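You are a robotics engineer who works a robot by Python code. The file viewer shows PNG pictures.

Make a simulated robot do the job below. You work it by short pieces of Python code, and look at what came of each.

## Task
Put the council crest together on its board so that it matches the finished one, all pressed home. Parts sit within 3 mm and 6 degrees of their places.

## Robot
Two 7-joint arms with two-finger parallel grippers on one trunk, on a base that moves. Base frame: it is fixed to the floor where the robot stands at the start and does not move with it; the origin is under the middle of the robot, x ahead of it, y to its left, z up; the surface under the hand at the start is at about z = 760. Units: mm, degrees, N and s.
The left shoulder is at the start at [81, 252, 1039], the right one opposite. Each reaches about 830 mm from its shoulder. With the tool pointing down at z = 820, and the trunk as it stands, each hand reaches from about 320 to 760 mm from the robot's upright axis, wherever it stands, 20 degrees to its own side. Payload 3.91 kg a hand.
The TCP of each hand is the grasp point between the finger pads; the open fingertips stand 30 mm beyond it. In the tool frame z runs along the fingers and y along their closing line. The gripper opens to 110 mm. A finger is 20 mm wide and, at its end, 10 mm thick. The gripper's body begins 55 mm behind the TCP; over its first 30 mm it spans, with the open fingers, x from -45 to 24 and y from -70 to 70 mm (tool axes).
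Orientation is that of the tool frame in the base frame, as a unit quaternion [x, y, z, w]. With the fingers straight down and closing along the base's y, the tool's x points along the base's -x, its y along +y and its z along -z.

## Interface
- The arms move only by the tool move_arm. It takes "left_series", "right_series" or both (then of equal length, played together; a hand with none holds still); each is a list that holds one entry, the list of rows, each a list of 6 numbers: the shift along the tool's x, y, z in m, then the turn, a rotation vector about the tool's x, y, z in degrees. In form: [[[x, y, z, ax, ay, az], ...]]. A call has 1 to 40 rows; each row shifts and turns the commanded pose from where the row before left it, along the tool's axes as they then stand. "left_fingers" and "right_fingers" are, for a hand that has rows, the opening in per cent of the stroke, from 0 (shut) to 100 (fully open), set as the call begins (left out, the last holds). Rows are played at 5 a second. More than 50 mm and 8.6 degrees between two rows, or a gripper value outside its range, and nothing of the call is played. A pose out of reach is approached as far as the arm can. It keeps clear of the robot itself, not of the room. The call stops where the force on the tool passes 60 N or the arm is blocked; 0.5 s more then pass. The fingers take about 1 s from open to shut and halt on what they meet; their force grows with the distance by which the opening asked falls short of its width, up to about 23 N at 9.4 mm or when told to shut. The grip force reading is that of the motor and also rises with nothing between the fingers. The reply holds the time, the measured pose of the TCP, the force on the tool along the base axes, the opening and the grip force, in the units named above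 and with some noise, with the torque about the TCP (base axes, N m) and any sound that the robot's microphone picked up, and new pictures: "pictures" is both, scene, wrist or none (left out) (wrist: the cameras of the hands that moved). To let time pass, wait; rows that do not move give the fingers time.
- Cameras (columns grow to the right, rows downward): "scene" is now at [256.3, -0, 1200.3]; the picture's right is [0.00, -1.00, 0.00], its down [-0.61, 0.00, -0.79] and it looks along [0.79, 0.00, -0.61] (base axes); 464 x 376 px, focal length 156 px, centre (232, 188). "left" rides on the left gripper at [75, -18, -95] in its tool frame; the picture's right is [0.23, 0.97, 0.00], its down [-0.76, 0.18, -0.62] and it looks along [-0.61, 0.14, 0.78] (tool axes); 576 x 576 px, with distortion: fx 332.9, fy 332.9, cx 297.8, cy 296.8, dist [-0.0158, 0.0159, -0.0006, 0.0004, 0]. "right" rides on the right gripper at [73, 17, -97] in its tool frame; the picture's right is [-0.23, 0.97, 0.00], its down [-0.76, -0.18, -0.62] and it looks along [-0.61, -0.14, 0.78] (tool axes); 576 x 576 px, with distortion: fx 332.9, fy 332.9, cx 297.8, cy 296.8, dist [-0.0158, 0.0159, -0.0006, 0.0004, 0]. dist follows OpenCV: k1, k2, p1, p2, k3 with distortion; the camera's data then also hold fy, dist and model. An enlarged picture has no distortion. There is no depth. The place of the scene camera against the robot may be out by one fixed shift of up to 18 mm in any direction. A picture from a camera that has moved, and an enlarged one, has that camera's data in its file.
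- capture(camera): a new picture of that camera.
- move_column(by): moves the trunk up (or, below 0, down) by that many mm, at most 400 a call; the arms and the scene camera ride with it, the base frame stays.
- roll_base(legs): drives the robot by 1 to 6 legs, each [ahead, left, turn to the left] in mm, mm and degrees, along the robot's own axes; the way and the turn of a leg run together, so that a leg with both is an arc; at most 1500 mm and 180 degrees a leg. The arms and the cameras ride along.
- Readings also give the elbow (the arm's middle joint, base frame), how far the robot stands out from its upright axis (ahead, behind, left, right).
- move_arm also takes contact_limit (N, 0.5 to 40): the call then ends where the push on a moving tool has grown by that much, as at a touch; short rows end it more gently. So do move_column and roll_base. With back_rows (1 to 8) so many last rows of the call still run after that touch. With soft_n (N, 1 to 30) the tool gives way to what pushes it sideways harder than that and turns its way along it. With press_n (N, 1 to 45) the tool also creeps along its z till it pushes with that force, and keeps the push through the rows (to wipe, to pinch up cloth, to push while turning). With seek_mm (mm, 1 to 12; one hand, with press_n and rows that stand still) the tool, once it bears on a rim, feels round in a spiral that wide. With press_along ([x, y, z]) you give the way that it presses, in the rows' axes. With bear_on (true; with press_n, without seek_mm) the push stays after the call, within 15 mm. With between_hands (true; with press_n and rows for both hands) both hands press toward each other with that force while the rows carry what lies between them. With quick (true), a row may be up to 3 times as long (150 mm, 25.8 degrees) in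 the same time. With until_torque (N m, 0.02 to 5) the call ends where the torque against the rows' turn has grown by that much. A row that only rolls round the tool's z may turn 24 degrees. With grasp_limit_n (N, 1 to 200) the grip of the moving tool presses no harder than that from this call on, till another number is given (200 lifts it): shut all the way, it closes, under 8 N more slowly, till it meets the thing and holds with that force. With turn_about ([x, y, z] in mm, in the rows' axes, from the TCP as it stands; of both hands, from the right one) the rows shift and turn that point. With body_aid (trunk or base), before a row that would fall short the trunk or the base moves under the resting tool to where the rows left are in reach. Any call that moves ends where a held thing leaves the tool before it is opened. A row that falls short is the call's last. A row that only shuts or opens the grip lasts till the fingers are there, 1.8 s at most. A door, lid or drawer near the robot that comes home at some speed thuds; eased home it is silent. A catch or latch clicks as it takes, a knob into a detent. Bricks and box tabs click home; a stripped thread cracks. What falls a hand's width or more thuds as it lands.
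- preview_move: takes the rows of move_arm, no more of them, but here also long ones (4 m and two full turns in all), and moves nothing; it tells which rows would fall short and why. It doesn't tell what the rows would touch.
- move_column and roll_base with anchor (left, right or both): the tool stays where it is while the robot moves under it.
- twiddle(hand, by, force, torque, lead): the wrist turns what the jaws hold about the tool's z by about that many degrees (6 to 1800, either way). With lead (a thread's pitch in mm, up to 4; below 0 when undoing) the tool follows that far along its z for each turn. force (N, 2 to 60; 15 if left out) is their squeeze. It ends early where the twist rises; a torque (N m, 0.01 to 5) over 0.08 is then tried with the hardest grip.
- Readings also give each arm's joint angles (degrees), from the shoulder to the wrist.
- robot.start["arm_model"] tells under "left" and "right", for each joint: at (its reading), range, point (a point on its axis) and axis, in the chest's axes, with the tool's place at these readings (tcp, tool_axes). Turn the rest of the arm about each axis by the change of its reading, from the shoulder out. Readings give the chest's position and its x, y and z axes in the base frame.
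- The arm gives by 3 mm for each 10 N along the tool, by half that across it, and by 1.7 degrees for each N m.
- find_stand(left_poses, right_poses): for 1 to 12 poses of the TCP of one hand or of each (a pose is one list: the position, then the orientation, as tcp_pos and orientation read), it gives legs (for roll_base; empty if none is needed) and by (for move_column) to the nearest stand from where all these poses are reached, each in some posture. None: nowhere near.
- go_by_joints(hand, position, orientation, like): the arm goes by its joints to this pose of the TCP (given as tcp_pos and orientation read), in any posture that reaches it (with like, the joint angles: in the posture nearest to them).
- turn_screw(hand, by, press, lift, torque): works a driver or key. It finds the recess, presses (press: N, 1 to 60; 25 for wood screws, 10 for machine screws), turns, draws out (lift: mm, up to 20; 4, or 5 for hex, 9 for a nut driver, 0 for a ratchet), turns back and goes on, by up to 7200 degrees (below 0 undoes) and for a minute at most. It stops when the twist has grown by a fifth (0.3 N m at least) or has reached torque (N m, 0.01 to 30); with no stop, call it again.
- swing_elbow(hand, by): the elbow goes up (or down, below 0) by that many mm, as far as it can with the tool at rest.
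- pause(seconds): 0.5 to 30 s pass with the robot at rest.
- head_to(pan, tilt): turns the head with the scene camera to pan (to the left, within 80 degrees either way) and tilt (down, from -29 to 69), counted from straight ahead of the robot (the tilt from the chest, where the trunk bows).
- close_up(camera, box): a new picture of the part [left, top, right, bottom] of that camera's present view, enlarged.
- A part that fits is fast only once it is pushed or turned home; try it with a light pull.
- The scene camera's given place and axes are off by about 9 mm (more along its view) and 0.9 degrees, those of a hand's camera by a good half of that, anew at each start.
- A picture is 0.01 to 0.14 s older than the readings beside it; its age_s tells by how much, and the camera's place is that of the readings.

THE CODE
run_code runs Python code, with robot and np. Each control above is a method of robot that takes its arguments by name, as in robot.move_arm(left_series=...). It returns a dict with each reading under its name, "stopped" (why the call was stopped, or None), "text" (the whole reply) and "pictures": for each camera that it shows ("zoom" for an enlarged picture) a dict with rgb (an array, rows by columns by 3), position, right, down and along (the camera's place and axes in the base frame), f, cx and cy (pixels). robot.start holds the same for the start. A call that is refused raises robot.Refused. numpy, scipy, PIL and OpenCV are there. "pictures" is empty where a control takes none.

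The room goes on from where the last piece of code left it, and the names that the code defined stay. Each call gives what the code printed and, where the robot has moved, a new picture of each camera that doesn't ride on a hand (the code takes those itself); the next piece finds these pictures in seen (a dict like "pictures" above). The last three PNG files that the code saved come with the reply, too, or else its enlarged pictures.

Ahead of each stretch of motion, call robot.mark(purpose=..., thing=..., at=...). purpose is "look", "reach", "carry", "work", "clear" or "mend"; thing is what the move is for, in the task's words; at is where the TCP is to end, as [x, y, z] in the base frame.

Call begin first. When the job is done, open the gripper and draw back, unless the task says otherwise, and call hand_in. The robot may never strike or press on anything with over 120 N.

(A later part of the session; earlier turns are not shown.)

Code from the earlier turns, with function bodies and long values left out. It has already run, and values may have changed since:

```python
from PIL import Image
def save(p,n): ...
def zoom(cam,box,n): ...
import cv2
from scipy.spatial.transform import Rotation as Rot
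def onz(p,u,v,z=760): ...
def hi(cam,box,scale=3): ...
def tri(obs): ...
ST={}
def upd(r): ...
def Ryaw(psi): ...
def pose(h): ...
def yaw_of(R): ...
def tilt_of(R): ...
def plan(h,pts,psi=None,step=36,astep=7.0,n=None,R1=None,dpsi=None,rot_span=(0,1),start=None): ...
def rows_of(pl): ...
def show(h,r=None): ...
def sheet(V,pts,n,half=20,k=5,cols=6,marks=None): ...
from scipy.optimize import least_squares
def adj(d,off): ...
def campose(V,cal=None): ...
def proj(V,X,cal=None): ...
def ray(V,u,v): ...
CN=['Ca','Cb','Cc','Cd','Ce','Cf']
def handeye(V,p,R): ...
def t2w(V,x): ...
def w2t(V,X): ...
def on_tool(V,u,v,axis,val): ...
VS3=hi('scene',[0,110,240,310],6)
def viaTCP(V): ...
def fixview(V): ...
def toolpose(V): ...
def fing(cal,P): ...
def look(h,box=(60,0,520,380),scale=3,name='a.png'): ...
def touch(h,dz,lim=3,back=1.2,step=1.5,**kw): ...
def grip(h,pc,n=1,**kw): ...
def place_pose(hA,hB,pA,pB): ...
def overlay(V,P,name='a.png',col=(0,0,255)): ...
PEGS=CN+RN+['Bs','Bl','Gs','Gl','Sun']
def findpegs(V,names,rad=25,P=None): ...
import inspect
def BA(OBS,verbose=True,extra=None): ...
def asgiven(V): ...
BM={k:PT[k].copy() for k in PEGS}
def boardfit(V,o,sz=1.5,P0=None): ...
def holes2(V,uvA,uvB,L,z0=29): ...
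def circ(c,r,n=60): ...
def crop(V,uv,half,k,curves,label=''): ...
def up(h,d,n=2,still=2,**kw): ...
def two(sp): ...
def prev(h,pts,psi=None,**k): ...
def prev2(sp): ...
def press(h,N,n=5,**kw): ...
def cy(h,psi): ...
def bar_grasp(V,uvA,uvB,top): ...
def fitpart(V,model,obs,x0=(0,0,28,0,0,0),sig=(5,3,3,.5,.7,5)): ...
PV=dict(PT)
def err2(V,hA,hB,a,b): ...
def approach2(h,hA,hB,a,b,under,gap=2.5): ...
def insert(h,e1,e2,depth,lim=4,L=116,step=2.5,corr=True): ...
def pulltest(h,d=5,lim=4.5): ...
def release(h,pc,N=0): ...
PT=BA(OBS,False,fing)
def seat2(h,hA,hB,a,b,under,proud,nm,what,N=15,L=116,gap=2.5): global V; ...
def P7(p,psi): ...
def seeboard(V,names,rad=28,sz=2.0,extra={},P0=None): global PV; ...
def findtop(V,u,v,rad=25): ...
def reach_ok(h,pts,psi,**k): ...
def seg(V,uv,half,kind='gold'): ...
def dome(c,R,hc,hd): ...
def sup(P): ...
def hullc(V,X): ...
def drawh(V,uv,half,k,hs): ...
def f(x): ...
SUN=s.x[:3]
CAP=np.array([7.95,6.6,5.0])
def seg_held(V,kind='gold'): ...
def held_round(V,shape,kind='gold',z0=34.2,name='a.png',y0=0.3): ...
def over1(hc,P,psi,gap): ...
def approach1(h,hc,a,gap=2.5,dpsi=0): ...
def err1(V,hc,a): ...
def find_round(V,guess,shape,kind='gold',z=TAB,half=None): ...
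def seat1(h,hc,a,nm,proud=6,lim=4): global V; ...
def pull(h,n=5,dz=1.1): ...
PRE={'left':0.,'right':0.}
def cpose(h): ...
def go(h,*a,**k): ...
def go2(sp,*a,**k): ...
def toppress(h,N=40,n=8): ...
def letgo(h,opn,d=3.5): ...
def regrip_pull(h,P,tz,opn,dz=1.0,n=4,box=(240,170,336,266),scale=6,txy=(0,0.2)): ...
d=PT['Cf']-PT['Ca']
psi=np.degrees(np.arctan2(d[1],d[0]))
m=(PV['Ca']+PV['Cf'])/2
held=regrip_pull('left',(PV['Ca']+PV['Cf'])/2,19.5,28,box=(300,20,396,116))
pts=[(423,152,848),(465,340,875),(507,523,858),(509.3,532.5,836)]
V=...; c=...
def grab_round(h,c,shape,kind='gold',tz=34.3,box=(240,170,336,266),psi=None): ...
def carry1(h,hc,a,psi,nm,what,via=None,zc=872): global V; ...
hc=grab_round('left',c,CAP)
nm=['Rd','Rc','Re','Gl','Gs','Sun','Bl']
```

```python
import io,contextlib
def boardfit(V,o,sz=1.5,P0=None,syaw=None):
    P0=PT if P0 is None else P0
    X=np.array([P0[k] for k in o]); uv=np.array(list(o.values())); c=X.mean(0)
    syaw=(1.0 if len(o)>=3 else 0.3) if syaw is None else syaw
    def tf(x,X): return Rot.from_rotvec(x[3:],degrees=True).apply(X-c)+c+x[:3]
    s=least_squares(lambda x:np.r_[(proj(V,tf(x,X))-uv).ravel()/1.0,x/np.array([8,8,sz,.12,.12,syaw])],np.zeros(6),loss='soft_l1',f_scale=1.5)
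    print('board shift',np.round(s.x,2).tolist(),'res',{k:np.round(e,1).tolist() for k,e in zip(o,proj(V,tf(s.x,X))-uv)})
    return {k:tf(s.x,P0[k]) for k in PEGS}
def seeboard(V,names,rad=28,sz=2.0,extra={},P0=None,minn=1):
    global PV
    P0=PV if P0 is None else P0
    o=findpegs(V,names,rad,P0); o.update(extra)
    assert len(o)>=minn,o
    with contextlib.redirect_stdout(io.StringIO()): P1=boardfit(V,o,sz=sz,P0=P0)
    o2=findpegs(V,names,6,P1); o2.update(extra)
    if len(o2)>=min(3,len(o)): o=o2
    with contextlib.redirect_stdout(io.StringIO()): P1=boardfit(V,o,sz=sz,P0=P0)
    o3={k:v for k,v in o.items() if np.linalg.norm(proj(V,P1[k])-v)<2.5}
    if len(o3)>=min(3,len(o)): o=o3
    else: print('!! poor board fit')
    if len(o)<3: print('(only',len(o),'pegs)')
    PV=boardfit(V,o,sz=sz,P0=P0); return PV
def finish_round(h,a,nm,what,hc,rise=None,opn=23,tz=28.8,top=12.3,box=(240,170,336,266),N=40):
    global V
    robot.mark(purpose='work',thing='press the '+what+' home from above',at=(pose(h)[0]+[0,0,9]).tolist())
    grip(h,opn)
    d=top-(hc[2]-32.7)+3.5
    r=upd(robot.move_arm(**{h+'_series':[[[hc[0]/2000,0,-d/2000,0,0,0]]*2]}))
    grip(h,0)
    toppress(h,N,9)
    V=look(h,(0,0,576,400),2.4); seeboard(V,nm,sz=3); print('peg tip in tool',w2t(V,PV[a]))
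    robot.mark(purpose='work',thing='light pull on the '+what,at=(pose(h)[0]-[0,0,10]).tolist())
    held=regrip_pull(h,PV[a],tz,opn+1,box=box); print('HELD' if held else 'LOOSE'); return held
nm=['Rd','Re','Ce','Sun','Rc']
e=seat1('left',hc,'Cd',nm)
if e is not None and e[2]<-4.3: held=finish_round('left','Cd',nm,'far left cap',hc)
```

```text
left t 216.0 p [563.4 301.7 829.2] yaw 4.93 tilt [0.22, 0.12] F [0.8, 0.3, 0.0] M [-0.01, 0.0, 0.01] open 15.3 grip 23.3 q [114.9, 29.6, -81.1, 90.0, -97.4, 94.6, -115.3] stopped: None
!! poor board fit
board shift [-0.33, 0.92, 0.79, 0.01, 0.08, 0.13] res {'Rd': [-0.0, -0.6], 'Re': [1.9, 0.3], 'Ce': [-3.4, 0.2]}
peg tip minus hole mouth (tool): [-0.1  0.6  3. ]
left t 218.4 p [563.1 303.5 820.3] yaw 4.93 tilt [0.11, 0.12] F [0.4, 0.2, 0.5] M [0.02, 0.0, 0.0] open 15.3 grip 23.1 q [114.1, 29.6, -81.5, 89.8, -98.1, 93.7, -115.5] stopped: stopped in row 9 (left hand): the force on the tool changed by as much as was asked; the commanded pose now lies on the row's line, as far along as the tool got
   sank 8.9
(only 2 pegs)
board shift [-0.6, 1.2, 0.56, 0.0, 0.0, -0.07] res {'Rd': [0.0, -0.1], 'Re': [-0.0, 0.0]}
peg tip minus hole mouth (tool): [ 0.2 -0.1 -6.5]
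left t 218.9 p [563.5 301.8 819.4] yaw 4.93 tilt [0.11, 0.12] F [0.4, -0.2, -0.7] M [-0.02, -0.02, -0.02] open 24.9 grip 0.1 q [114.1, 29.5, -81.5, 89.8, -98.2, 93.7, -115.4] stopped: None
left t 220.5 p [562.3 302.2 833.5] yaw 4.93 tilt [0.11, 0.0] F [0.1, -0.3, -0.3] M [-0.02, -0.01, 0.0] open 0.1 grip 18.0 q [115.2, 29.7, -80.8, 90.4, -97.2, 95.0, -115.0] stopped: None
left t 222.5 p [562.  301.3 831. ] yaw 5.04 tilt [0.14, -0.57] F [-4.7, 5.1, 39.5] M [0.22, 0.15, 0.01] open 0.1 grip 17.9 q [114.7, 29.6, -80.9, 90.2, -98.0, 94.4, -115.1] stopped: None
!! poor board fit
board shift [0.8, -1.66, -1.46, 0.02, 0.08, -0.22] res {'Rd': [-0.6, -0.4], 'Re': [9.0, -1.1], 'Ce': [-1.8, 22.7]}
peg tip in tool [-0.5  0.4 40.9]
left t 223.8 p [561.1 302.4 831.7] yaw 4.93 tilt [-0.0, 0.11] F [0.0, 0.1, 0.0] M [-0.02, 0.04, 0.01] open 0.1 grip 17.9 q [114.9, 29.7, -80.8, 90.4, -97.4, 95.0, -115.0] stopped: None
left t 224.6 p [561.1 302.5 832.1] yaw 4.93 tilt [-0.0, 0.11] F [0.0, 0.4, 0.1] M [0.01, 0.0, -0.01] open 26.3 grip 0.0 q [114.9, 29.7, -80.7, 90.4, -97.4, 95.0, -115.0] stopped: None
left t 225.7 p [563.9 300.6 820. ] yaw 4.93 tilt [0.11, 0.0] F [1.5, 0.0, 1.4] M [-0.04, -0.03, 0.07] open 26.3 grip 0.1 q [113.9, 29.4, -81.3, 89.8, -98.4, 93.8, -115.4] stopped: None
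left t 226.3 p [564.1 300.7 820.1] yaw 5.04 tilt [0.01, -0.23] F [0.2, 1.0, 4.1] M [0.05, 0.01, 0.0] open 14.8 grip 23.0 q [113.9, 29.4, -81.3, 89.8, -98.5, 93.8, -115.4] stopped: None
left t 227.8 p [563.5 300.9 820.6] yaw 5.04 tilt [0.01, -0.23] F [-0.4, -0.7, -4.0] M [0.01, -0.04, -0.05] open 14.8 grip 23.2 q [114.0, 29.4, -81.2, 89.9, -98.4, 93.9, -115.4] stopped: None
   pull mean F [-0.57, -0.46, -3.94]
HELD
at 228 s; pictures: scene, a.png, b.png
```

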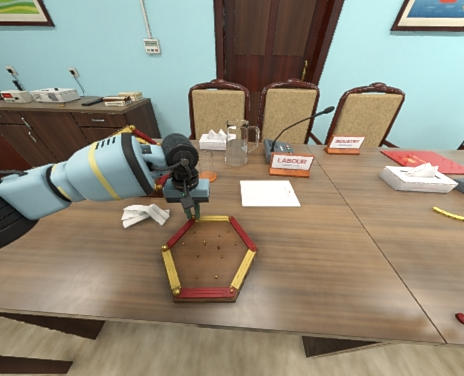

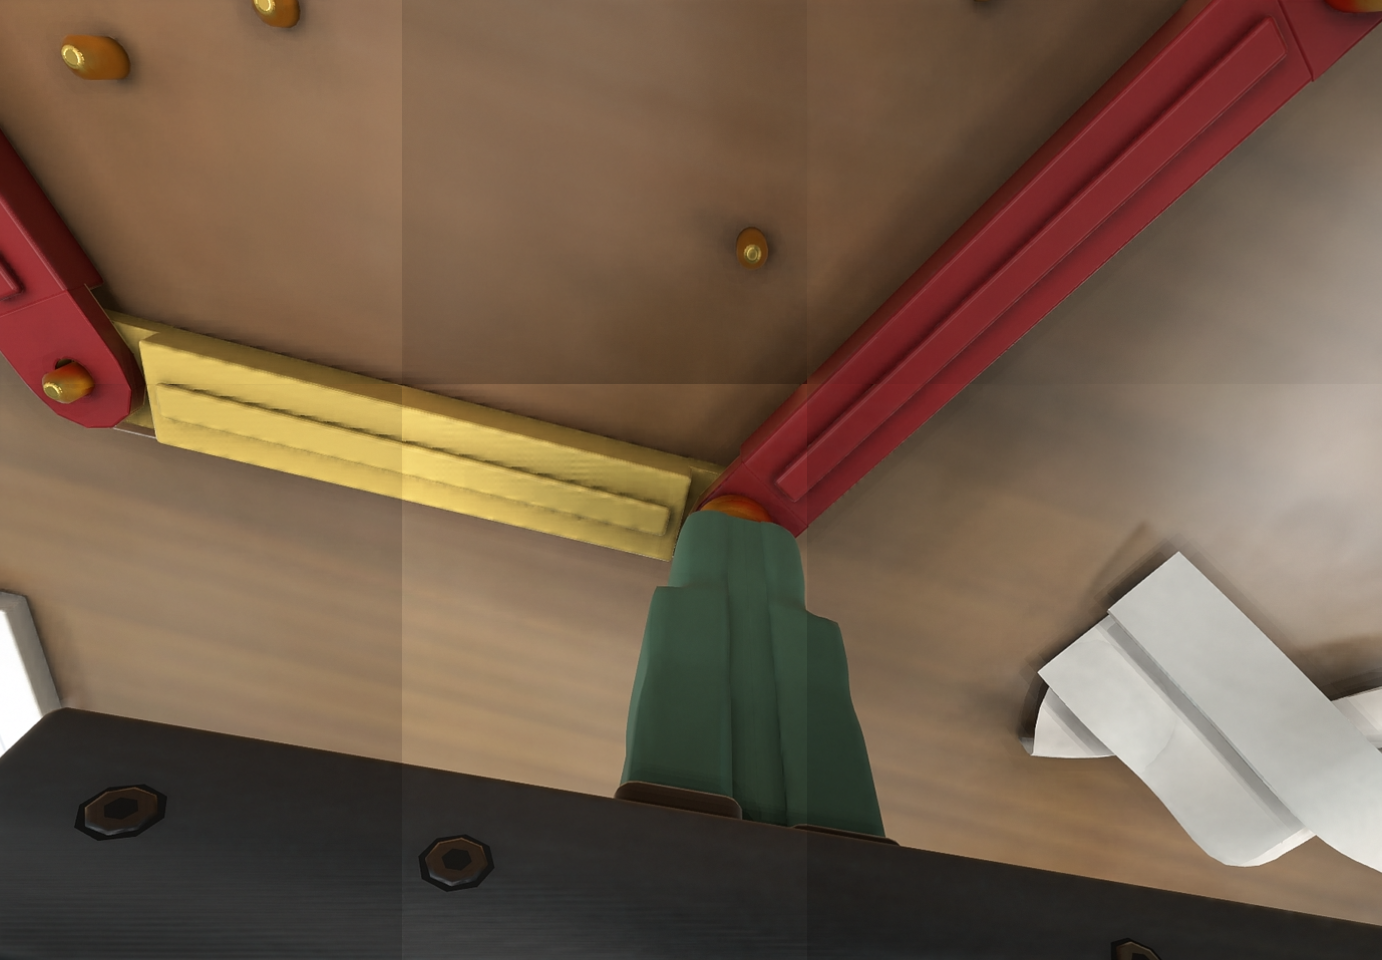

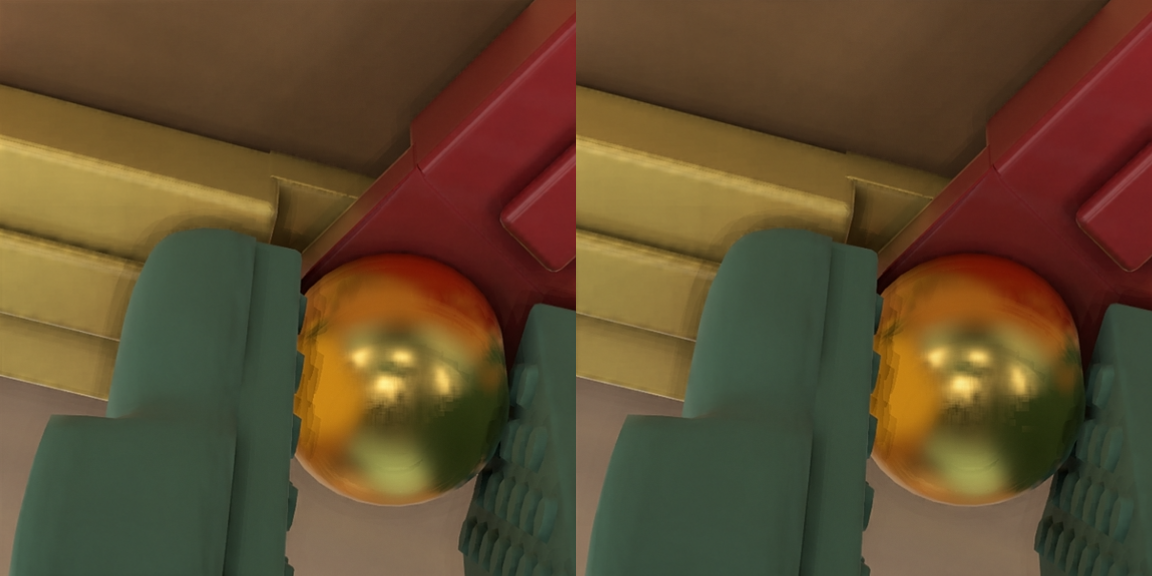

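```python
src_=inspect.getsource(findtop) if False else None
def findtop(V,u,v,rad=25):
    im=V['rgb']; m_=int(rad+22)
    u0,v0=int(max(0,u-m_)),int(max(0,v-m_)); w=im[v0:int(v+m_),u0:int(u+m_)].astype(np.float32)
    if w.size==0: return None
    w=cv2.GaussianBlur(w,(0,0),0.7)
    Y=w[...,1]-0.55*w[...,0]-0.35*w[...,2]; Y=Y-max(np.median(Y),-3)
    yy,xx=np.mgrid[:Y.shape[0],:Y.shape[1]]; near=np.hypot(xx+u0-u,yy+v0-v)<rad+4
    if not near.any(): return None
    pk=Y[near].max()
    if pk<22: return None
    m=cv2.morphologyEx((Y>max(15,0.45*pk)).astype(np.uint8),cv2.MORPH_CLOSE,np.ones((3,3),np.uint8))
    n,lab,st,ce=cv2.connectedComponentsWithStats(m); best=None
    for i in range(1,n):
        if not 12<=st[i,4]<=700 or max(st[i,2],st[i,3])>34: continue
        if st[i,1]+v0<=1 or st[i,0]+u0<=1 or st[i,0]+st[i,2]+u0>=im.shape[1]-1: continue
        M=cv2.moments(cv2.convexHull(np.argwhere(lab==i)[:,::-1].astype(np.int32)))
        if M['m00']<=0: continue
        c=np.array([M['m10']/M['m00']+u0,M['m01']/M['m00']+v0]); d=np.hypot(*(c-[u,v])); sc=Y[lab==i].sum()
        if d<rad and (best is None or sc>best[0]): best=(sc,c)
    return None if best is None else tuple(float(x) for x in best[1])
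seeboard(V,nm,rad=35,sz=3,P0=PT); print(w2t(V,PV['Cd']))
C=np.mean([BM[k] for k in CN],0); th=np.degrees(np.angle(np.mean([(complex(*(BM[k]-C)[:2]))*np.exp(1j*np.pi/3*i) for i,k in enumerate(CN)])))+150
BF={k:Rot.from_euler('z',-th,degrees=True).apply(BM[k]-C)+[0,0,16] for k in PEGS}; print(th,BF)
mo={'Rf':None}
mp=np.array([[*BF[k][:2],12] for k in('Ra','Rb','Rc','Rd','Re','Rf')]+[[*BF[k][:2],15] for k in('Ca','Cb','Ce','Cf')])
mu=np.array([[737,346],[695,384],[509,320],[470,244],[596,173],[673,210],[805,350],[708,449],[540,98],[735,200]],float)
R0_=Rot.from_matrix(np.array([[0,.3,.95],[-1,0,0],[0,-.95,.3]]).T)
s=least_squares(lambda x:(proj(VS3,(Rot.from_rotvec(x[3:])*R0_).apply(mp)+x[:3])-mu).ravel(),[750,500,890,0,0,0]); MODEL=(s.x[:3],Rot.from_rotvec(s.x[3:])*R0_)
print(np.round(s.fun,1),s.x[:3],np.round(MODEL[1].as_matrix().T,2).tolist())
MV=np.array([MODEL[1].apply([*(BF[k][:2]*134/116),z])+MODEL[0] for k in CN for z in(22,-18)]); print(MV)
```

```text
board shift [0.73, -0.67, 1.54, 0.0, 0.01, -0.13] res {'Rd': [-0.1, -0.1], 'Re': [0.3, -0.1], 'Ce': [-0.2, 0.2]}
[-0.2  0.5 38.8]
4.957390984865725 {'Ca': array([-100.6,  -58.1,   16. ]), 'Cb': array([-100.5,   58.1,   16. ]), 'Cc': array([ -0. , 116.1,  16. ]), 'Cd': array([100.6,  58.1,  16. ]), 'Ce': array([100.6, -58.1,  16. ]), 'Cf': array([  -0. , -116.1,   16. ]), 'Ra': array([-69.5, -22.7,   8.6]), 'Rb': array([-69.5,  22.6,   8.6]), 'Rc': array([15.2, 71.5,  8.6]), 'Rd': array([54.3, 48.9,  8.6]), 'Re': array([ 54.3, -48.9,   8.6]), 'Rf': array([ 15.1, -71.5,   8.6]), 'Bs': array([-20. , -33.1,   7.3]), 'Bl': array([  2.9, -24. ,  13.8]), 'Gs': array([-18.1,  28. ,  11.3]), 'Gl': array([13.9, 14. , 19.8]), 'Sun': array([ 41.9, -24. ,   5.4])}
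[ 0.3 -0.5  1.1 -0.7 -0.4  0.1  0.9 -0.6 -0.1 -0.2  0.8  0.1 -0.3  0.5 -1.1  1.1 -1.   0.9 -0.2 -0.5] [749.8 524.4 877.9] [[0.0, 0.48, 0.88], [-1.0, -0.0, 0.0], [0.0, -0.88, 0.48]]
[[816.8 449.8 786.1]
 [816.7 484.9 767.1]
 [682.7 449.5 786.4]
 [682.6 484.7 767.4]
 [615.7 504.7 888.7]
 [615.6 539.9 869.6]
 [682.9 560.3 990.6]
 [682.8 595.4 971.5]
 [817.  560.6 990.3]
 [816.9 595.7 971.3]
 [884.  505.3 888.1]
 [883.9 540.5 869. ]]
at 228 s; pictures: none, as the robot has not moved
```

```python
PT.update({k:PV[k] for k in PEGS})
robot.mark(purpose='clear',thing='far left cap',at=[566,303,850])
letgo('left',27,2.5)
robot.mark(purpose='reach',thing='gold cap (by the model)',at=[684.6,373.8,791])
pts=[(567,303,848),(630,342,862),(681,372,850),(685,374.5,836)]
if reach_ok('left',pts+[(685,374.5,788)],50):
    r=go('left',pts,50,still=1,step=30)
    V=look('left',(254,150,350,246),6,None)
    c=find_round(V,(685,374.5),CAP)
    V=look('left',(0,0,576,400),2)
```

```text
left t 229.0 p [563.6 304.  820. ] yaw 5.04 tilt [0.12, -0.22] F [-0.3, 1.0, 2.7] M [0.04, 0.02, -0.04] open 29.7 grip 0.0 q [113.9, 29.6, -81.2, 89.8, -98.4, 93.7, -115.6] stopped: None
left t 231.2 p [685.7 370.5 835.4] yaw 50.05 tilt [0.15, -0.06] F [-0.6, -0.1, -0.5] M [0.0, 0.0, 0.0] open 30.0 grip 0.0 q [117.8, 19.8, -79.2, 50.2, -99.8, 93.1, -100.2] stopped: None
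found [686.9 374.3 757.1] rms 0.58
at 231 s; pictures: scene, c.png, a.png
```

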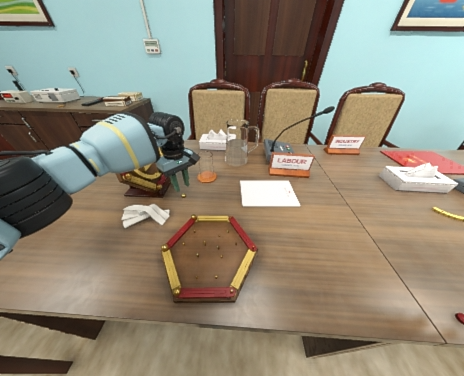

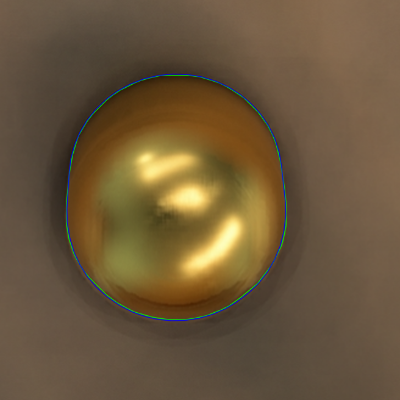

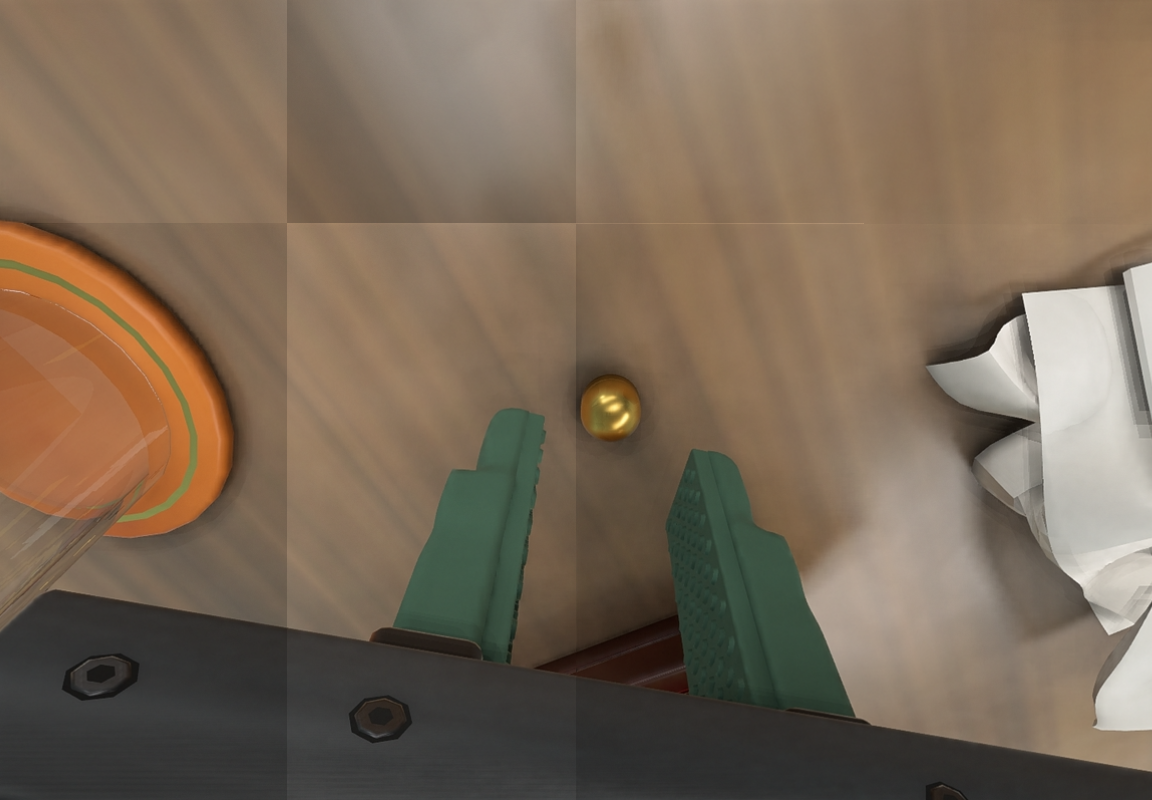

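```python
VS4=hi('scene',[150,105,310,200],6); save(VS4,'c.png')
hc=grab_round('left',c,CAP)
nm=['Re','Rf','Rd','Sun','Bl','Gl','Bs','Cf']
if 13.5<ST['left_opening']<16.5: carry1('left',hc,'Ce',50,nm,'gold cap to the far right corner peg')
```

```text
left t 232.5 p [685.7 375.8 792.2] yaw 50.05 tilt [0.15, -0.06] F [-0.2, 0.2, -0.4] M [-0.02, 0.02, -0.02] open 30.0 grip 0.0 q [114.2, 19.6, -80.2, 48.7, -101.0, 89.0, -101.5] stopped: None
left t 233.3 p [685.8 375.7 792.3] yaw 50.05 tilt [0.15, -0.06] F [-0.5, -0.3, 0.2] M [-0.01, 0.0, -0.03] open 15.4 grip 23.2 q [114.2, 19.6, -80.2, 48.6, -101.0, 89.0, -101.5] stopped: None
held at [ 1.1  0.2 34.1] rms 1.3
left t 235.7 p [571.4 186.4 848.2] yaw 50.05 tilt [0.15, -0.06] F [0.4, -0.1, 0.0] M [0.0, -0.01, -0.02] open 15.4 grip 23.1 q [116.5, 11.2, -79.6, 76.5, -98.9, 97.0, -65.7] stopped: None
board shift [-0.95, 0.69, -0.81, 0.05, -0.03, -0.19] res {'Re': [-0.6, -0.2], 'Rf': [-0.2, 0.1], 'Rd': [-0.6, -1.4], 'Sun': [0.5, -0.1], 'Bl': [0.5, 0.4], 'Gl': [0.5, 0.3], 'Ce': [-0.2, 0.3]}
peg tip minus hole mouth (tool): [ 0.2  1.5 22.3]
Cc (np.float64(1362.3), np.float64(838.9)); Cd (np.float64(943.6), np.float64(840.2)); Ce (np.float64(738.8), np.float64(502.4)); Rc (np.float64(1266.2), np.float64(737.1)); Rd (np.float64(1092.8), np.float64(738.0)); Re (np.float64(965.0), np.float64(412.0)); Rf (np.float64(1144.4), np.float64(171.7)); Bl (np.float64(1279.0), np.float64(395.7)); Gl (np.float64(1262.0), np.float64(590.3)); Sun (np.float64(1057.5), np.float64(479.5)); h (np.float64(732.7), np.float64(552.9));
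at 236 s; pictures: scene, c.png, b.png, a.png
```

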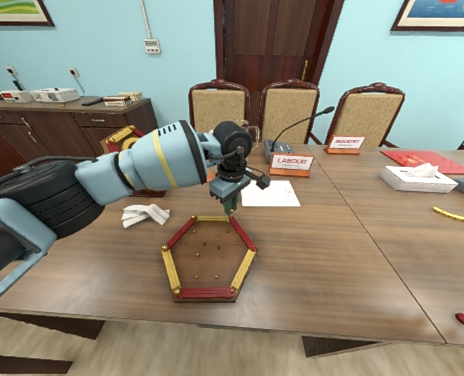

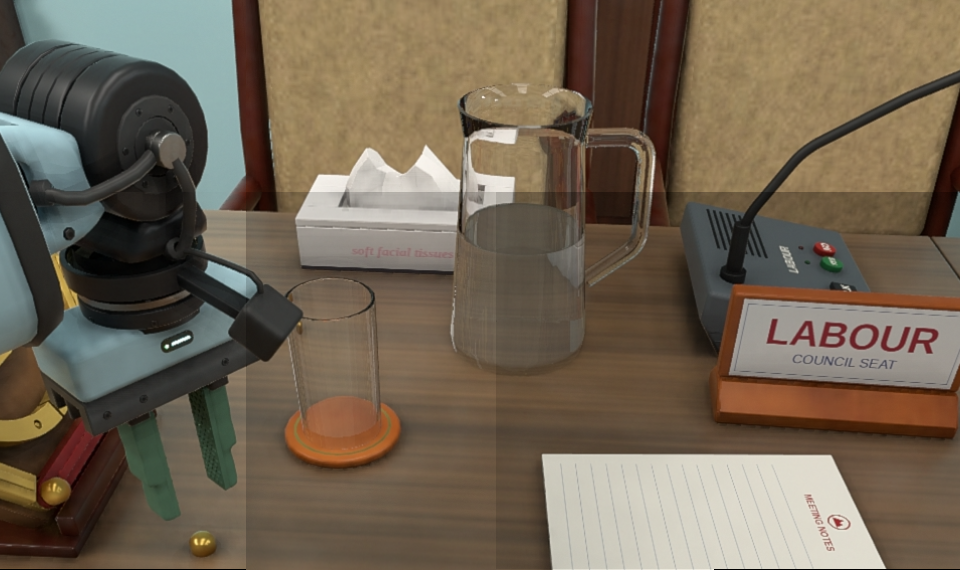

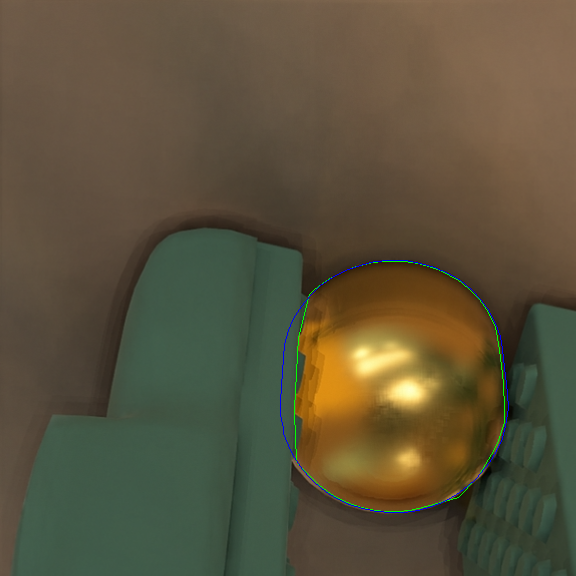

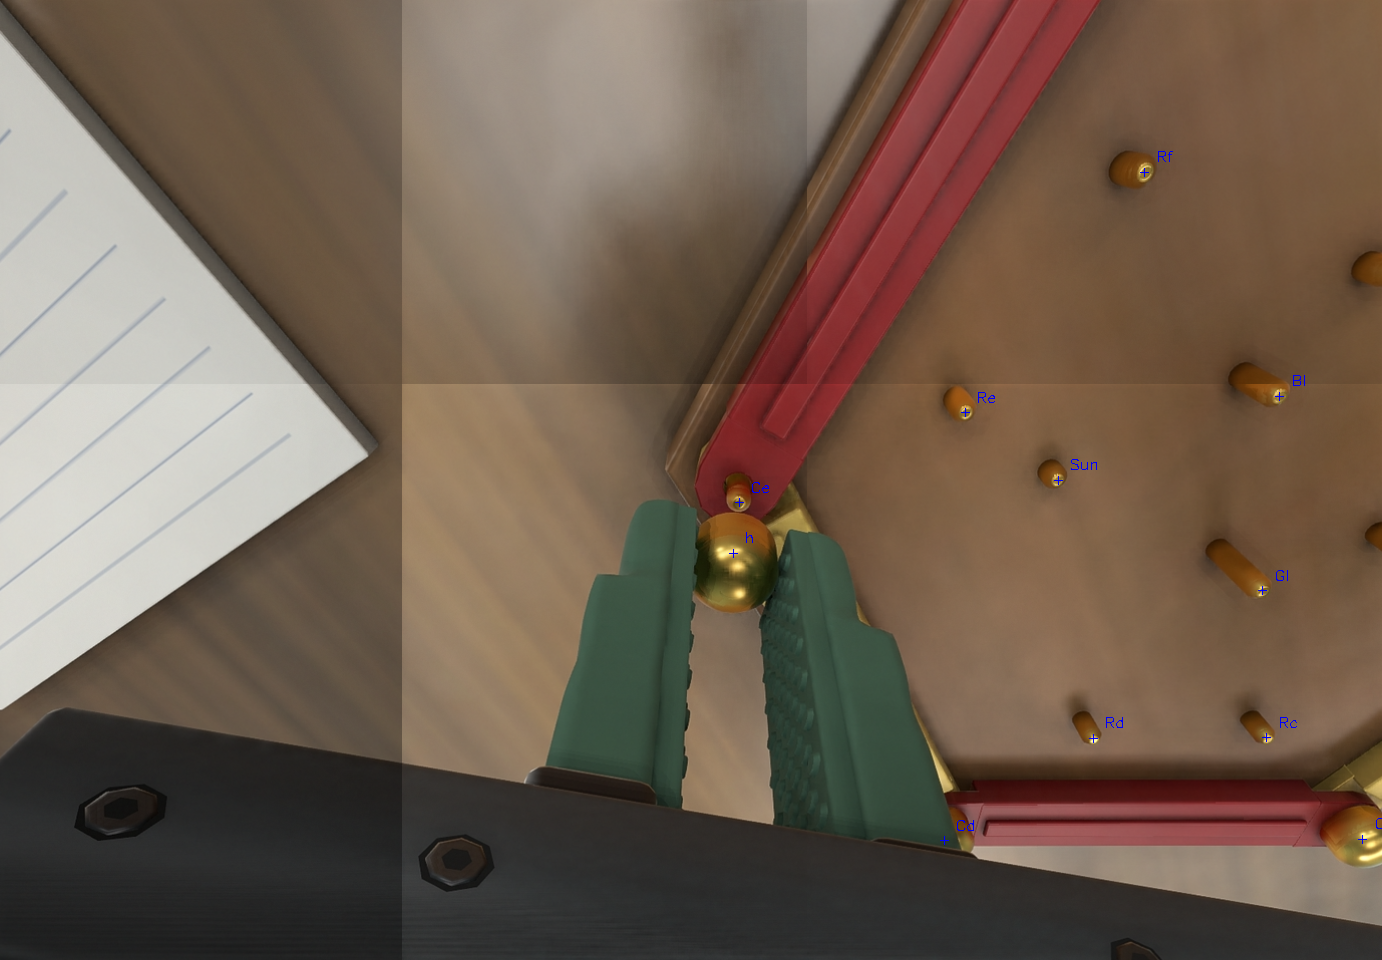

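```python
e=seat1('left',hc,'Ce',nm)
if e is not None and e[2]<-4.3: held=finish_round('left','Ce',nm,'far right cap',hc)
```

```text
left t 237.0 p [571.2 186.9 828.6] yaw 50.05 tilt [0.15, -0.06] F [0.1, -0.5, 0.2] M [-0.03, 0.0, 0.01] open 15.4 grip 22.7 q [114.9, 11.4, -80.6, 76.5, -100.1, 95.3, -65.9] stopped: None
board shift [0.05, 0.28, -0.51, 0.02, -0.05, 0.01] res {'Re': [-0.5, -0.4], 'Rf': [-0.6, 0.0], 'Rd': [-0.6, -1.4], 'Sun': [0.7, -0.3], 'Bl': [0.2, 0.7], 'Gl': [1.0, 0.9]}
peg tip minus hole mouth (tool): [0.2 1.1 3.2]
left t 239.2 p [569.7 187.2 821.2] yaw 50.05 tilt [0.15, -0.06] F [0.4, 0.5, 1.0] M [0.03, 0.01, -0.01] open 15.4 grip 22.6 q [114.2, 11.5, -80.9, 76.8, -100.6, 94.7, -65.7] stopped: stopped in row 9 (left hand): the force on the tool changed by as much as was asked; the commanded pose now lies on the row's line, as far along as the tool got
   sank 7.4
board shift [-0.38, -0.08, -0.16, -0.01, -0.06, 0.08] res {'Re': [-0.4, -0.7], 'Rf': [-0.7, 0.2], 'Rd': [-0.5, -1.0], 'Sun': [0.9, -0.4], 'Bl': [0.2, 0.5], 'Gl': [0.8, 1.1]}
peg tip minus hole mouth (tool): [-0.3  0.  -4.1]
at 239 s; pictures: scene, a.png
```

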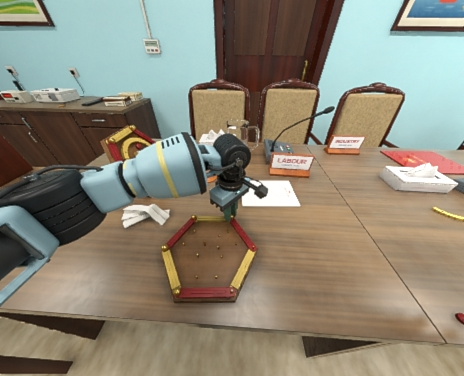

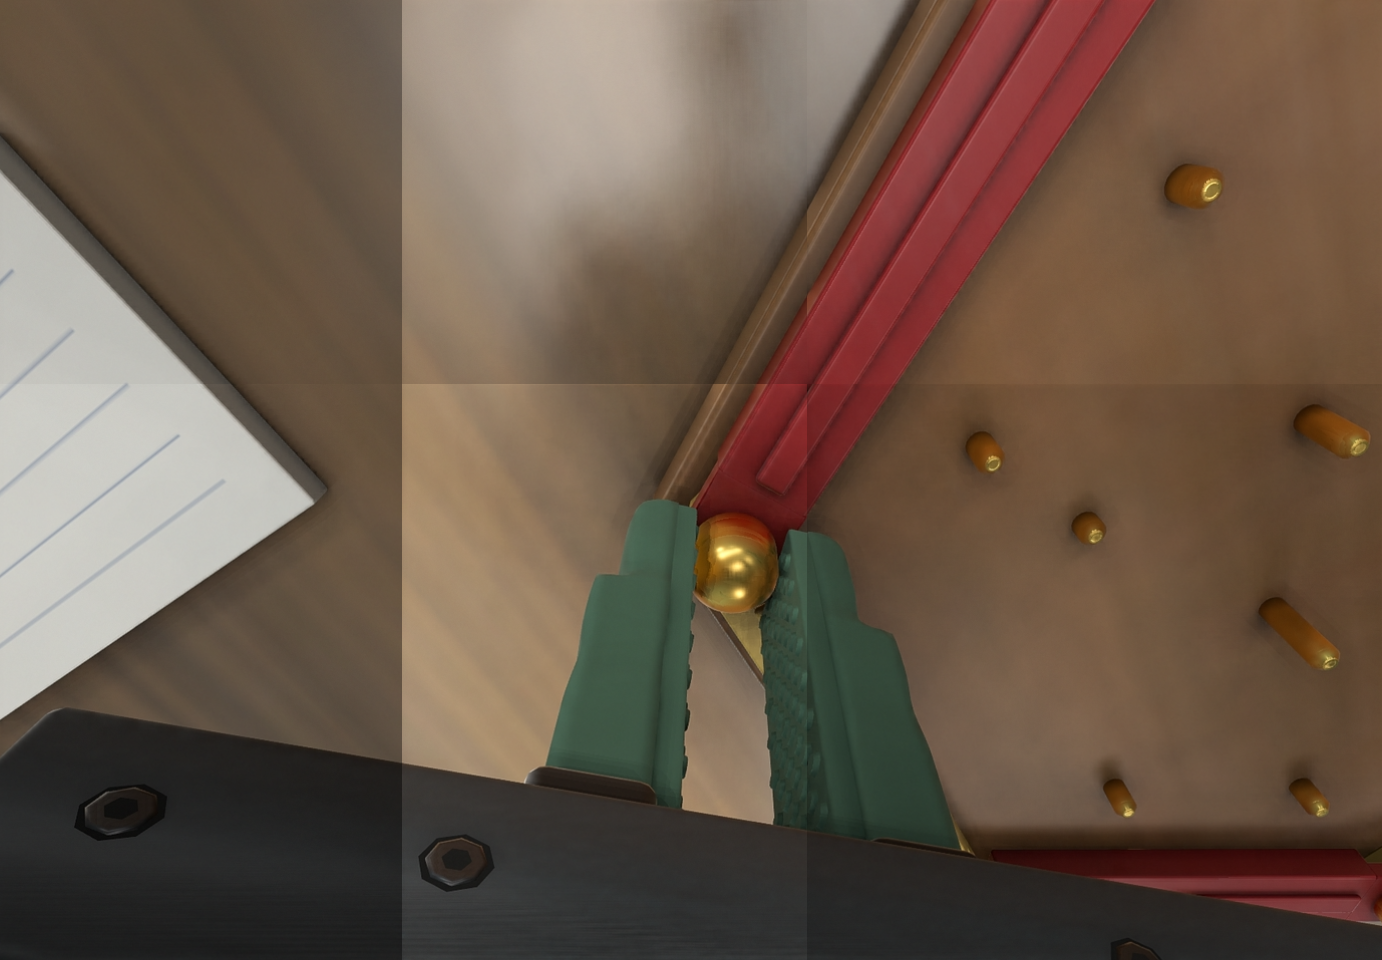

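```python
held=finish_round('left','Ce',nm,'far right cap',hc)
```

```text
left t 239.8 p [568.9 186.8 819.6] yaw 50.05 tilt [0.15, -0.06] F [-0.1, -0.2, 0.0] M [0.04, 0.0, -0.01] open 24.9 grip 0.0 q [114.2, 11.5, -81.0, 76.8, -100.6, 94.6, -65.7] stopped: None
left t 241.6 p [569.3 186.5 833.7] yaw 50.05 tilt [0.15, -0.06] F [0.2, -0.1, 0.5] M [-0.01, -0.02, 0.02] open 0.0 grip 18.0 q [115.4, 11.5, -80.3, 77.0, -99.7, 95.9, -65.5] stopped: None
left t 243.6 p [569.4 186.9 829.7] yaw 49.90 tilt [0.71, -0.17] F [-2.4, 5.1, 38.5] M [0.1, 0.09, -0.07] open 0.0 grip 18.1 q [114.8, 11.5, -80.5, 76.8, -100.5, 95.1, -65.8] stopped: None
board shift [0.18, 0.12, -0.41, -0.0, -0.03, -0.22] res {'Re': [-0.3, -0.5], 'Rf': [-0.4, 0.2], 'Rd': [-0.4, -0.6], 'Sun': [0.4, -0.3], 'Bl': [0.1, 0.4], 'Gl': [0.8, 0.6]}
peg tip in tool [ 0.5  0.4 38.9]
left t 245.1 p [568.7 186.9 831.8] yaw 49.95 tilt [0.15, -0.06] F [-0.4, -0.2, -0.7] M [-0.02, 0.0, -0.02] open 0.0 grip 18.0 q [115.2, 11.5, -80.5, 77.0, -99.8, 95.6, -65.6] stopped: None
left t 245.6 p [568.7 187.  832.2] yaw 49.95 tilt [0.15, -0.06] F [-0.1, 0.1, 0.0] M [0.02, 0.03, 0.0] open 25.8 grip 0.1 q [115.2, 11.5, -80.4, 77.0, -99.8, 95.7, -65.5] stopped: None
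left t 246.8 p [571.3 188.2 820.7] yaw 49.95 tilt [0.2, -0.16] F [0.1, 0.8, 1.3] M [0.08, 0.02, -0.01] open 26.2 grip 0.4 q [114.2, 11.4, -81.1, 76.4, -100.6, 94.6, -65.9] stopped: None
left t 247.3 p [571.  188.2 820.7] yaw 49.95 tilt [0.05, -0.1] F [-0.7, 1.3, 2.5] M [0.01, 0.01, -0.01] open 15.0 grip 23.5 q [114.2, 11.4, -81.1, 76.5, -100.6, 94.6, -65.9] stopped: None
left t 248.8 p [571.  186.5 822.6] yaw 49.95 tilt [0.26, -0.01] F [-0.5, -0.6, -4.4] M [-0.08, -0.08, -0.04] open 15.0 grip 22.5 q [114.4, 11.5, -81.0, 76.8, -100.6, 94.7, -65.7] stopped: None
   pull mean F [-1.08, 0.49, -4.46]
HELD
at 249 s; pictures: scene, a.png, b.png
```

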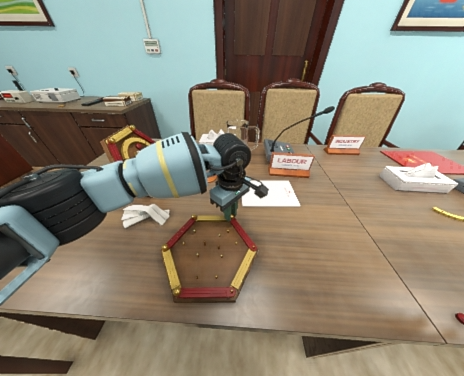

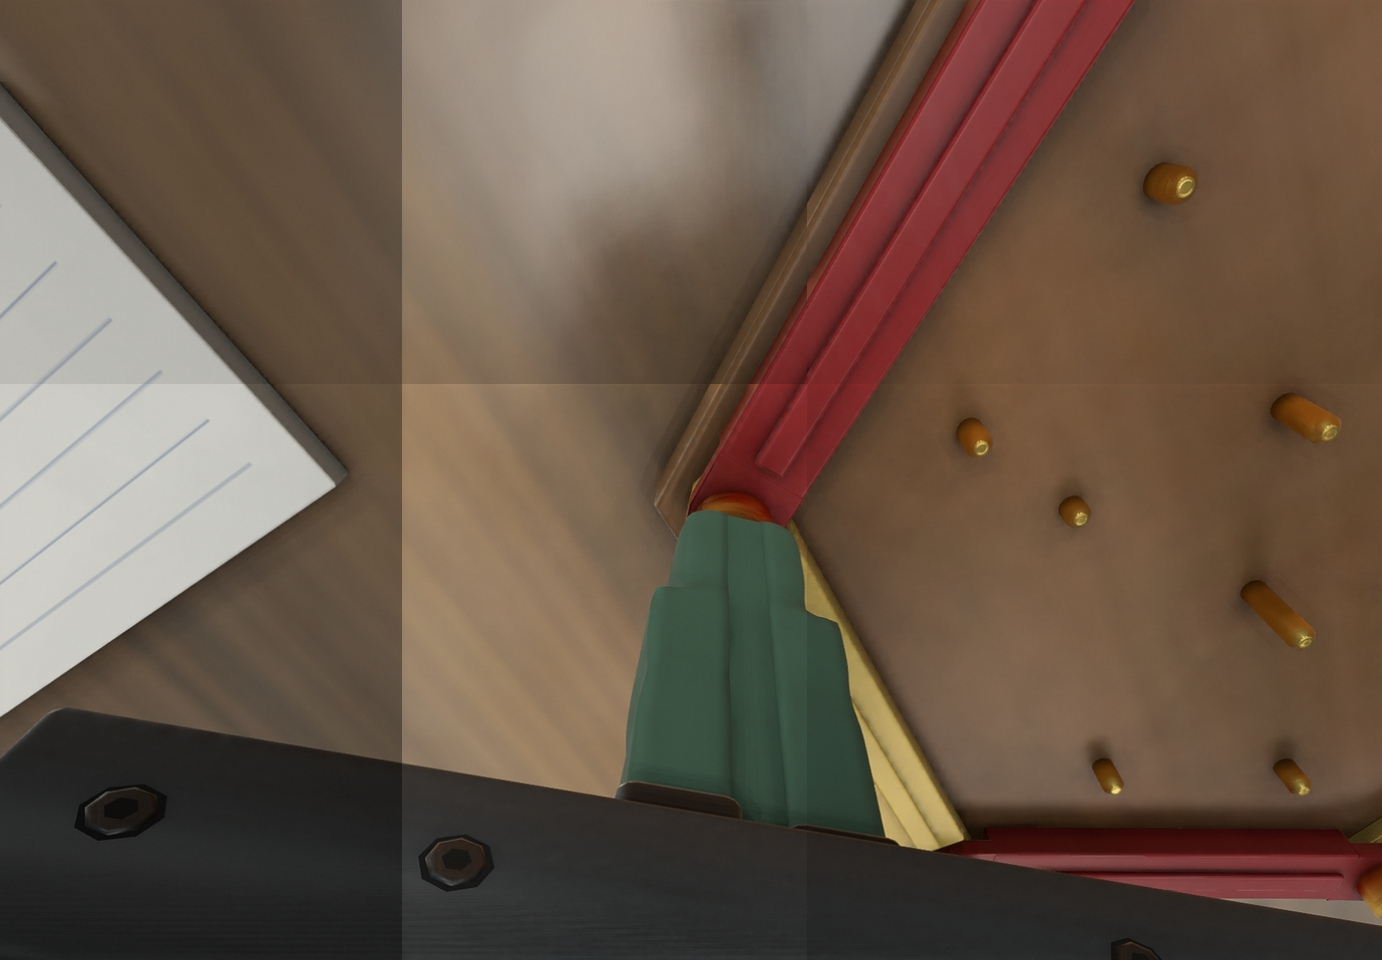

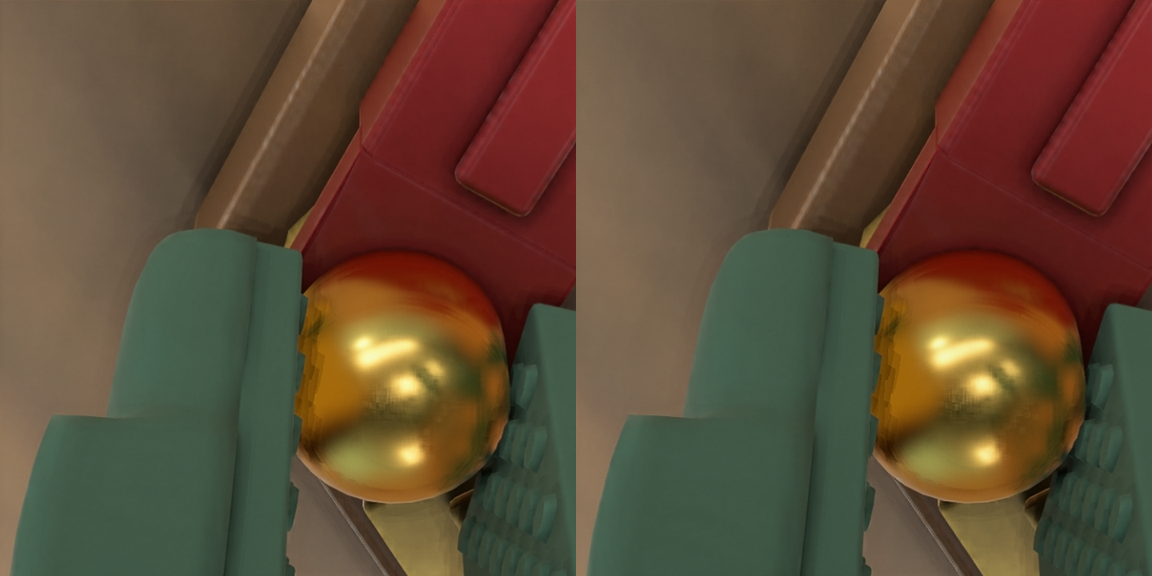

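```python
PT.update({k:PV[k] for k in PEGS})
def fing_clear(xy,psi,opn,pts,th=11):
    """least distance of points from the two finger footprints"""
    q=Ryaw(psi).inv().apply(np.c_[np.array(pts)[:,:2]-xy,np.zeros(len(pts))]); ax=np.abs(q[:,0]); ay=np.abs(q[:,1])
    dx=np.maximum(ax-10,0); dy=np.maximum(np.maximum(ay-(opn/2+th),0),0)
    return np.hypot(dx,dy)
oth=['Re','Rf','Rd','Bl','Gl']
for ps in range(-90,61,15): print(ps,fing_clear(PT['Sun'][:2],ps,31,[PT[k] for k in oth])-2.5)
robot.mark(purpose='clear',thing='far right cap',at=[440,470,930])
letgo('left',27,3)
r=go('left',[(567,192,852),(500,330,905),(440,470,930)],20)
VS5=hi('scene',[130,105,290,200],6); save(VS5,'a.png')
V=look('right',(258,150,354,246),6,None)
c=find_round(V,(352,-312),SUN,'red')
```

```text
-90 [11.6 36.6 61.  10.  24. ]
-75 [14.4 30.1 56.5  9.3 30.3]
-60 [15.3 25.3 50.1  8.7 34. ]
-45 [14.4 23.8 45.4 13.6 34.5]
-30 [11.6 25.4 43.2 20.  31.9]
-15 [ 7.2 24.6 44.1 24.5 26.2]
0 [ 1.4 24.  44.5 26.5 20. ]
15 [-2.1 27.1 43.1 25.8 16.6]
30 [-1.2 32.9 44.7 22.5 17.5]
45 [-2.1 39.1 49.  16.8 18. ]
60 [ 1.4 41.9 55.2 10.6 16.4]
left t 249.9 p [569.7 186.9 820.4] yaw 49.95 tilt [0.05, -0.1] F [-0.1, 1.2, 0.0] M [-0.03, -0.02, -0.01] open 29.7 grip 0.2 q [114.3, 11.4, -81.1, 76.6, -100.6, 94.7, -65.7] stopped: None
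left t 252.8 p [439.9 469.7 929.5] yaw 20.04 tilt [0.25, -0.07] F [0.1, 0.2, -0.2] M [-0.02, 0.02, -0.01] open 29.7 grip 0.1 q [120.9, 64.7, -71.8, 120.5, -83.0, 103.8, -103.4] stopped: None
found [ 352.3 -312.2  758.4] rms 0.55
at 253 s; pictures: scene, a.png, c.png
```

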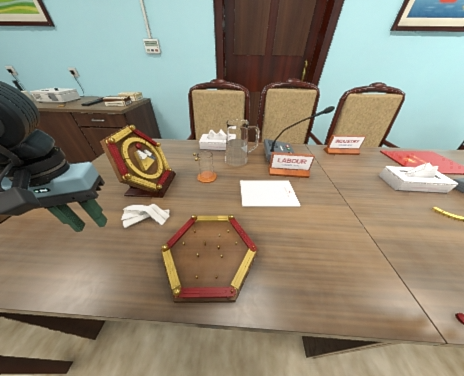

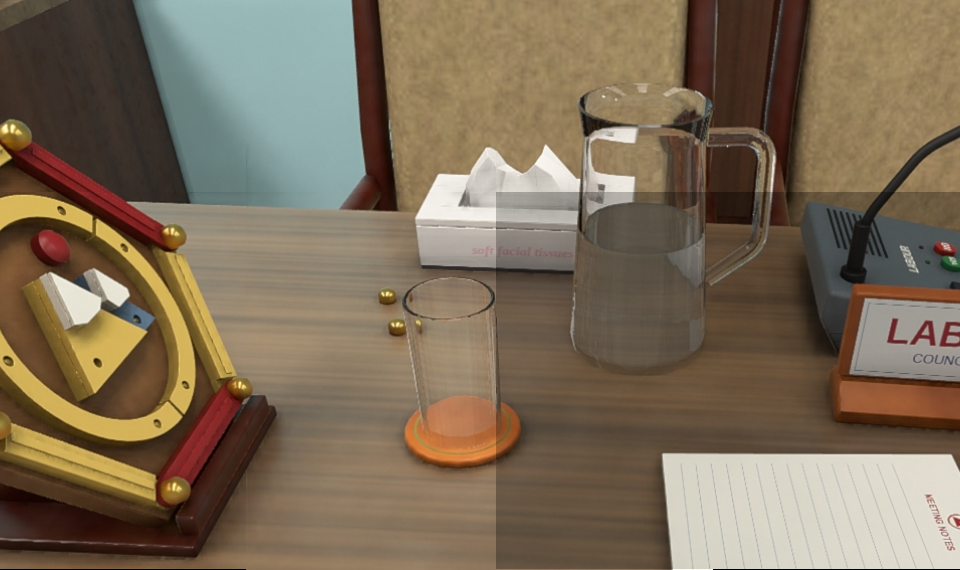

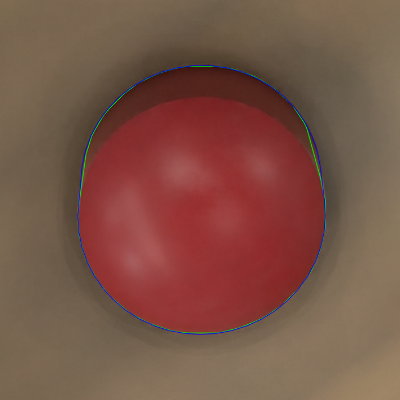

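```python
for uv in[(387,297),(397,327)]: print(onz(VS5,*uv,762))
print('glass',onz(VS5,462,430,760),'jug',onz(VS5,638,345,758),'box',onz(VS5,421,269,758),'model base',onz(VS5,197,556,758),onz(VS5,276,418,760))
robot.mark(purpose='reach',thing='red sun',at=[c[0],c[1],792])
hc=grab_round('right',c,SUN,'red',tz=34.0,box=(252,180,348,276))
nm=['Re','Rf','Rd','Rc','Bl','Gl','Bs','Gs']
if 18<ST['right_opening']<22: print(carry1('right',hc,'Sun',-35,nm,'red sun to its peg'))
```

```text
[1017.3  410.5  762. ]
[964.3 389.1 762. ]
glass [820.1 307.  760. ] jug [957.4 178.5 758. ] box [1083.3  393.4  758. ] model base [674.8 452.2 758. ] [825.  450.3 760. ]
right t 254.3 p [ 352.  -312.3  791.4] yaw -25.07 tilt [0.22, -0.05] F [-0.3, -0.1, -0.5] M [-0.02, -0.02, -0.01] open 39.9 grip 0.0 q [124.0, 96.8, -101.4, 123.7, -96.3, 81.0, -127.7] stopped: None
right t 255.1 p [ 351.9 -312.3  791.4] yaw -25.07 tilt [0.22, -0.05] F [-0.3, -0.5, -0.3] M [-0.03, -0.02, -0.02] open 19.4 grip 22.6 q [124.0, 96.8, -101.4, 123.7, -96.4, 81.0, -127.7] stopped: None
held at [-0.5 -0.2 34.1] rms 3.27
right t 259.4 p [509.2 216.5 833.4] yaw -34.80 tilt [0.04, -0.25] F [-0.2, 0.3, -0.2] M [0.0, 0.0, -0.02] open 19.4 grip 23.4 q [124.9, 2.5, -95.0, 80.2, -87.9, 85.6, -67.6] stopped: None
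board shift [0.57, -2.68, 0.25, 0.01, 0.01, -0.03] res {'Rf': [-0.1, 0.1], 'Rd': [-0.1, 0.3], 'Bl': [0.2, -0.2], 'Gl': [-0.1, -0.1], 'Bs': [0.3, 0.4], 'Gs': [-0.1, -0.3]}
peg tip minus hole mouth (tool): [-0.5 -1.7 19.1]
Cd (np.float64(1277.1), np.float64(429.2)); Ce (np.float64(823.8), np.float64(800.4)); Cf (np.float64(339.2), np.float64(747.8)); Ra (np.float64(155.6), np.float64(134.0)); Rd (np.float64(1055.8), np.float64(284.4)); Re (np.float64(698.2), np.float64(663.3)); Rf (np.float64(495.6), np.float64(638.6)); Bs (np.float64(428.5), np.float64(395.4)); Bl (np.float64(556.6), np.float64(446.3)); Gs (np.float64(623.2), np.float64(65.3)); Gl (np.float64(736.4), np.float64(315.6)); Sun (np.float64(724.2), np.float64(546.9)); h (np.float64(733.1), np.float64(588.7)); 
True
at 259 s; pictures: scene, b.png, a.png
```

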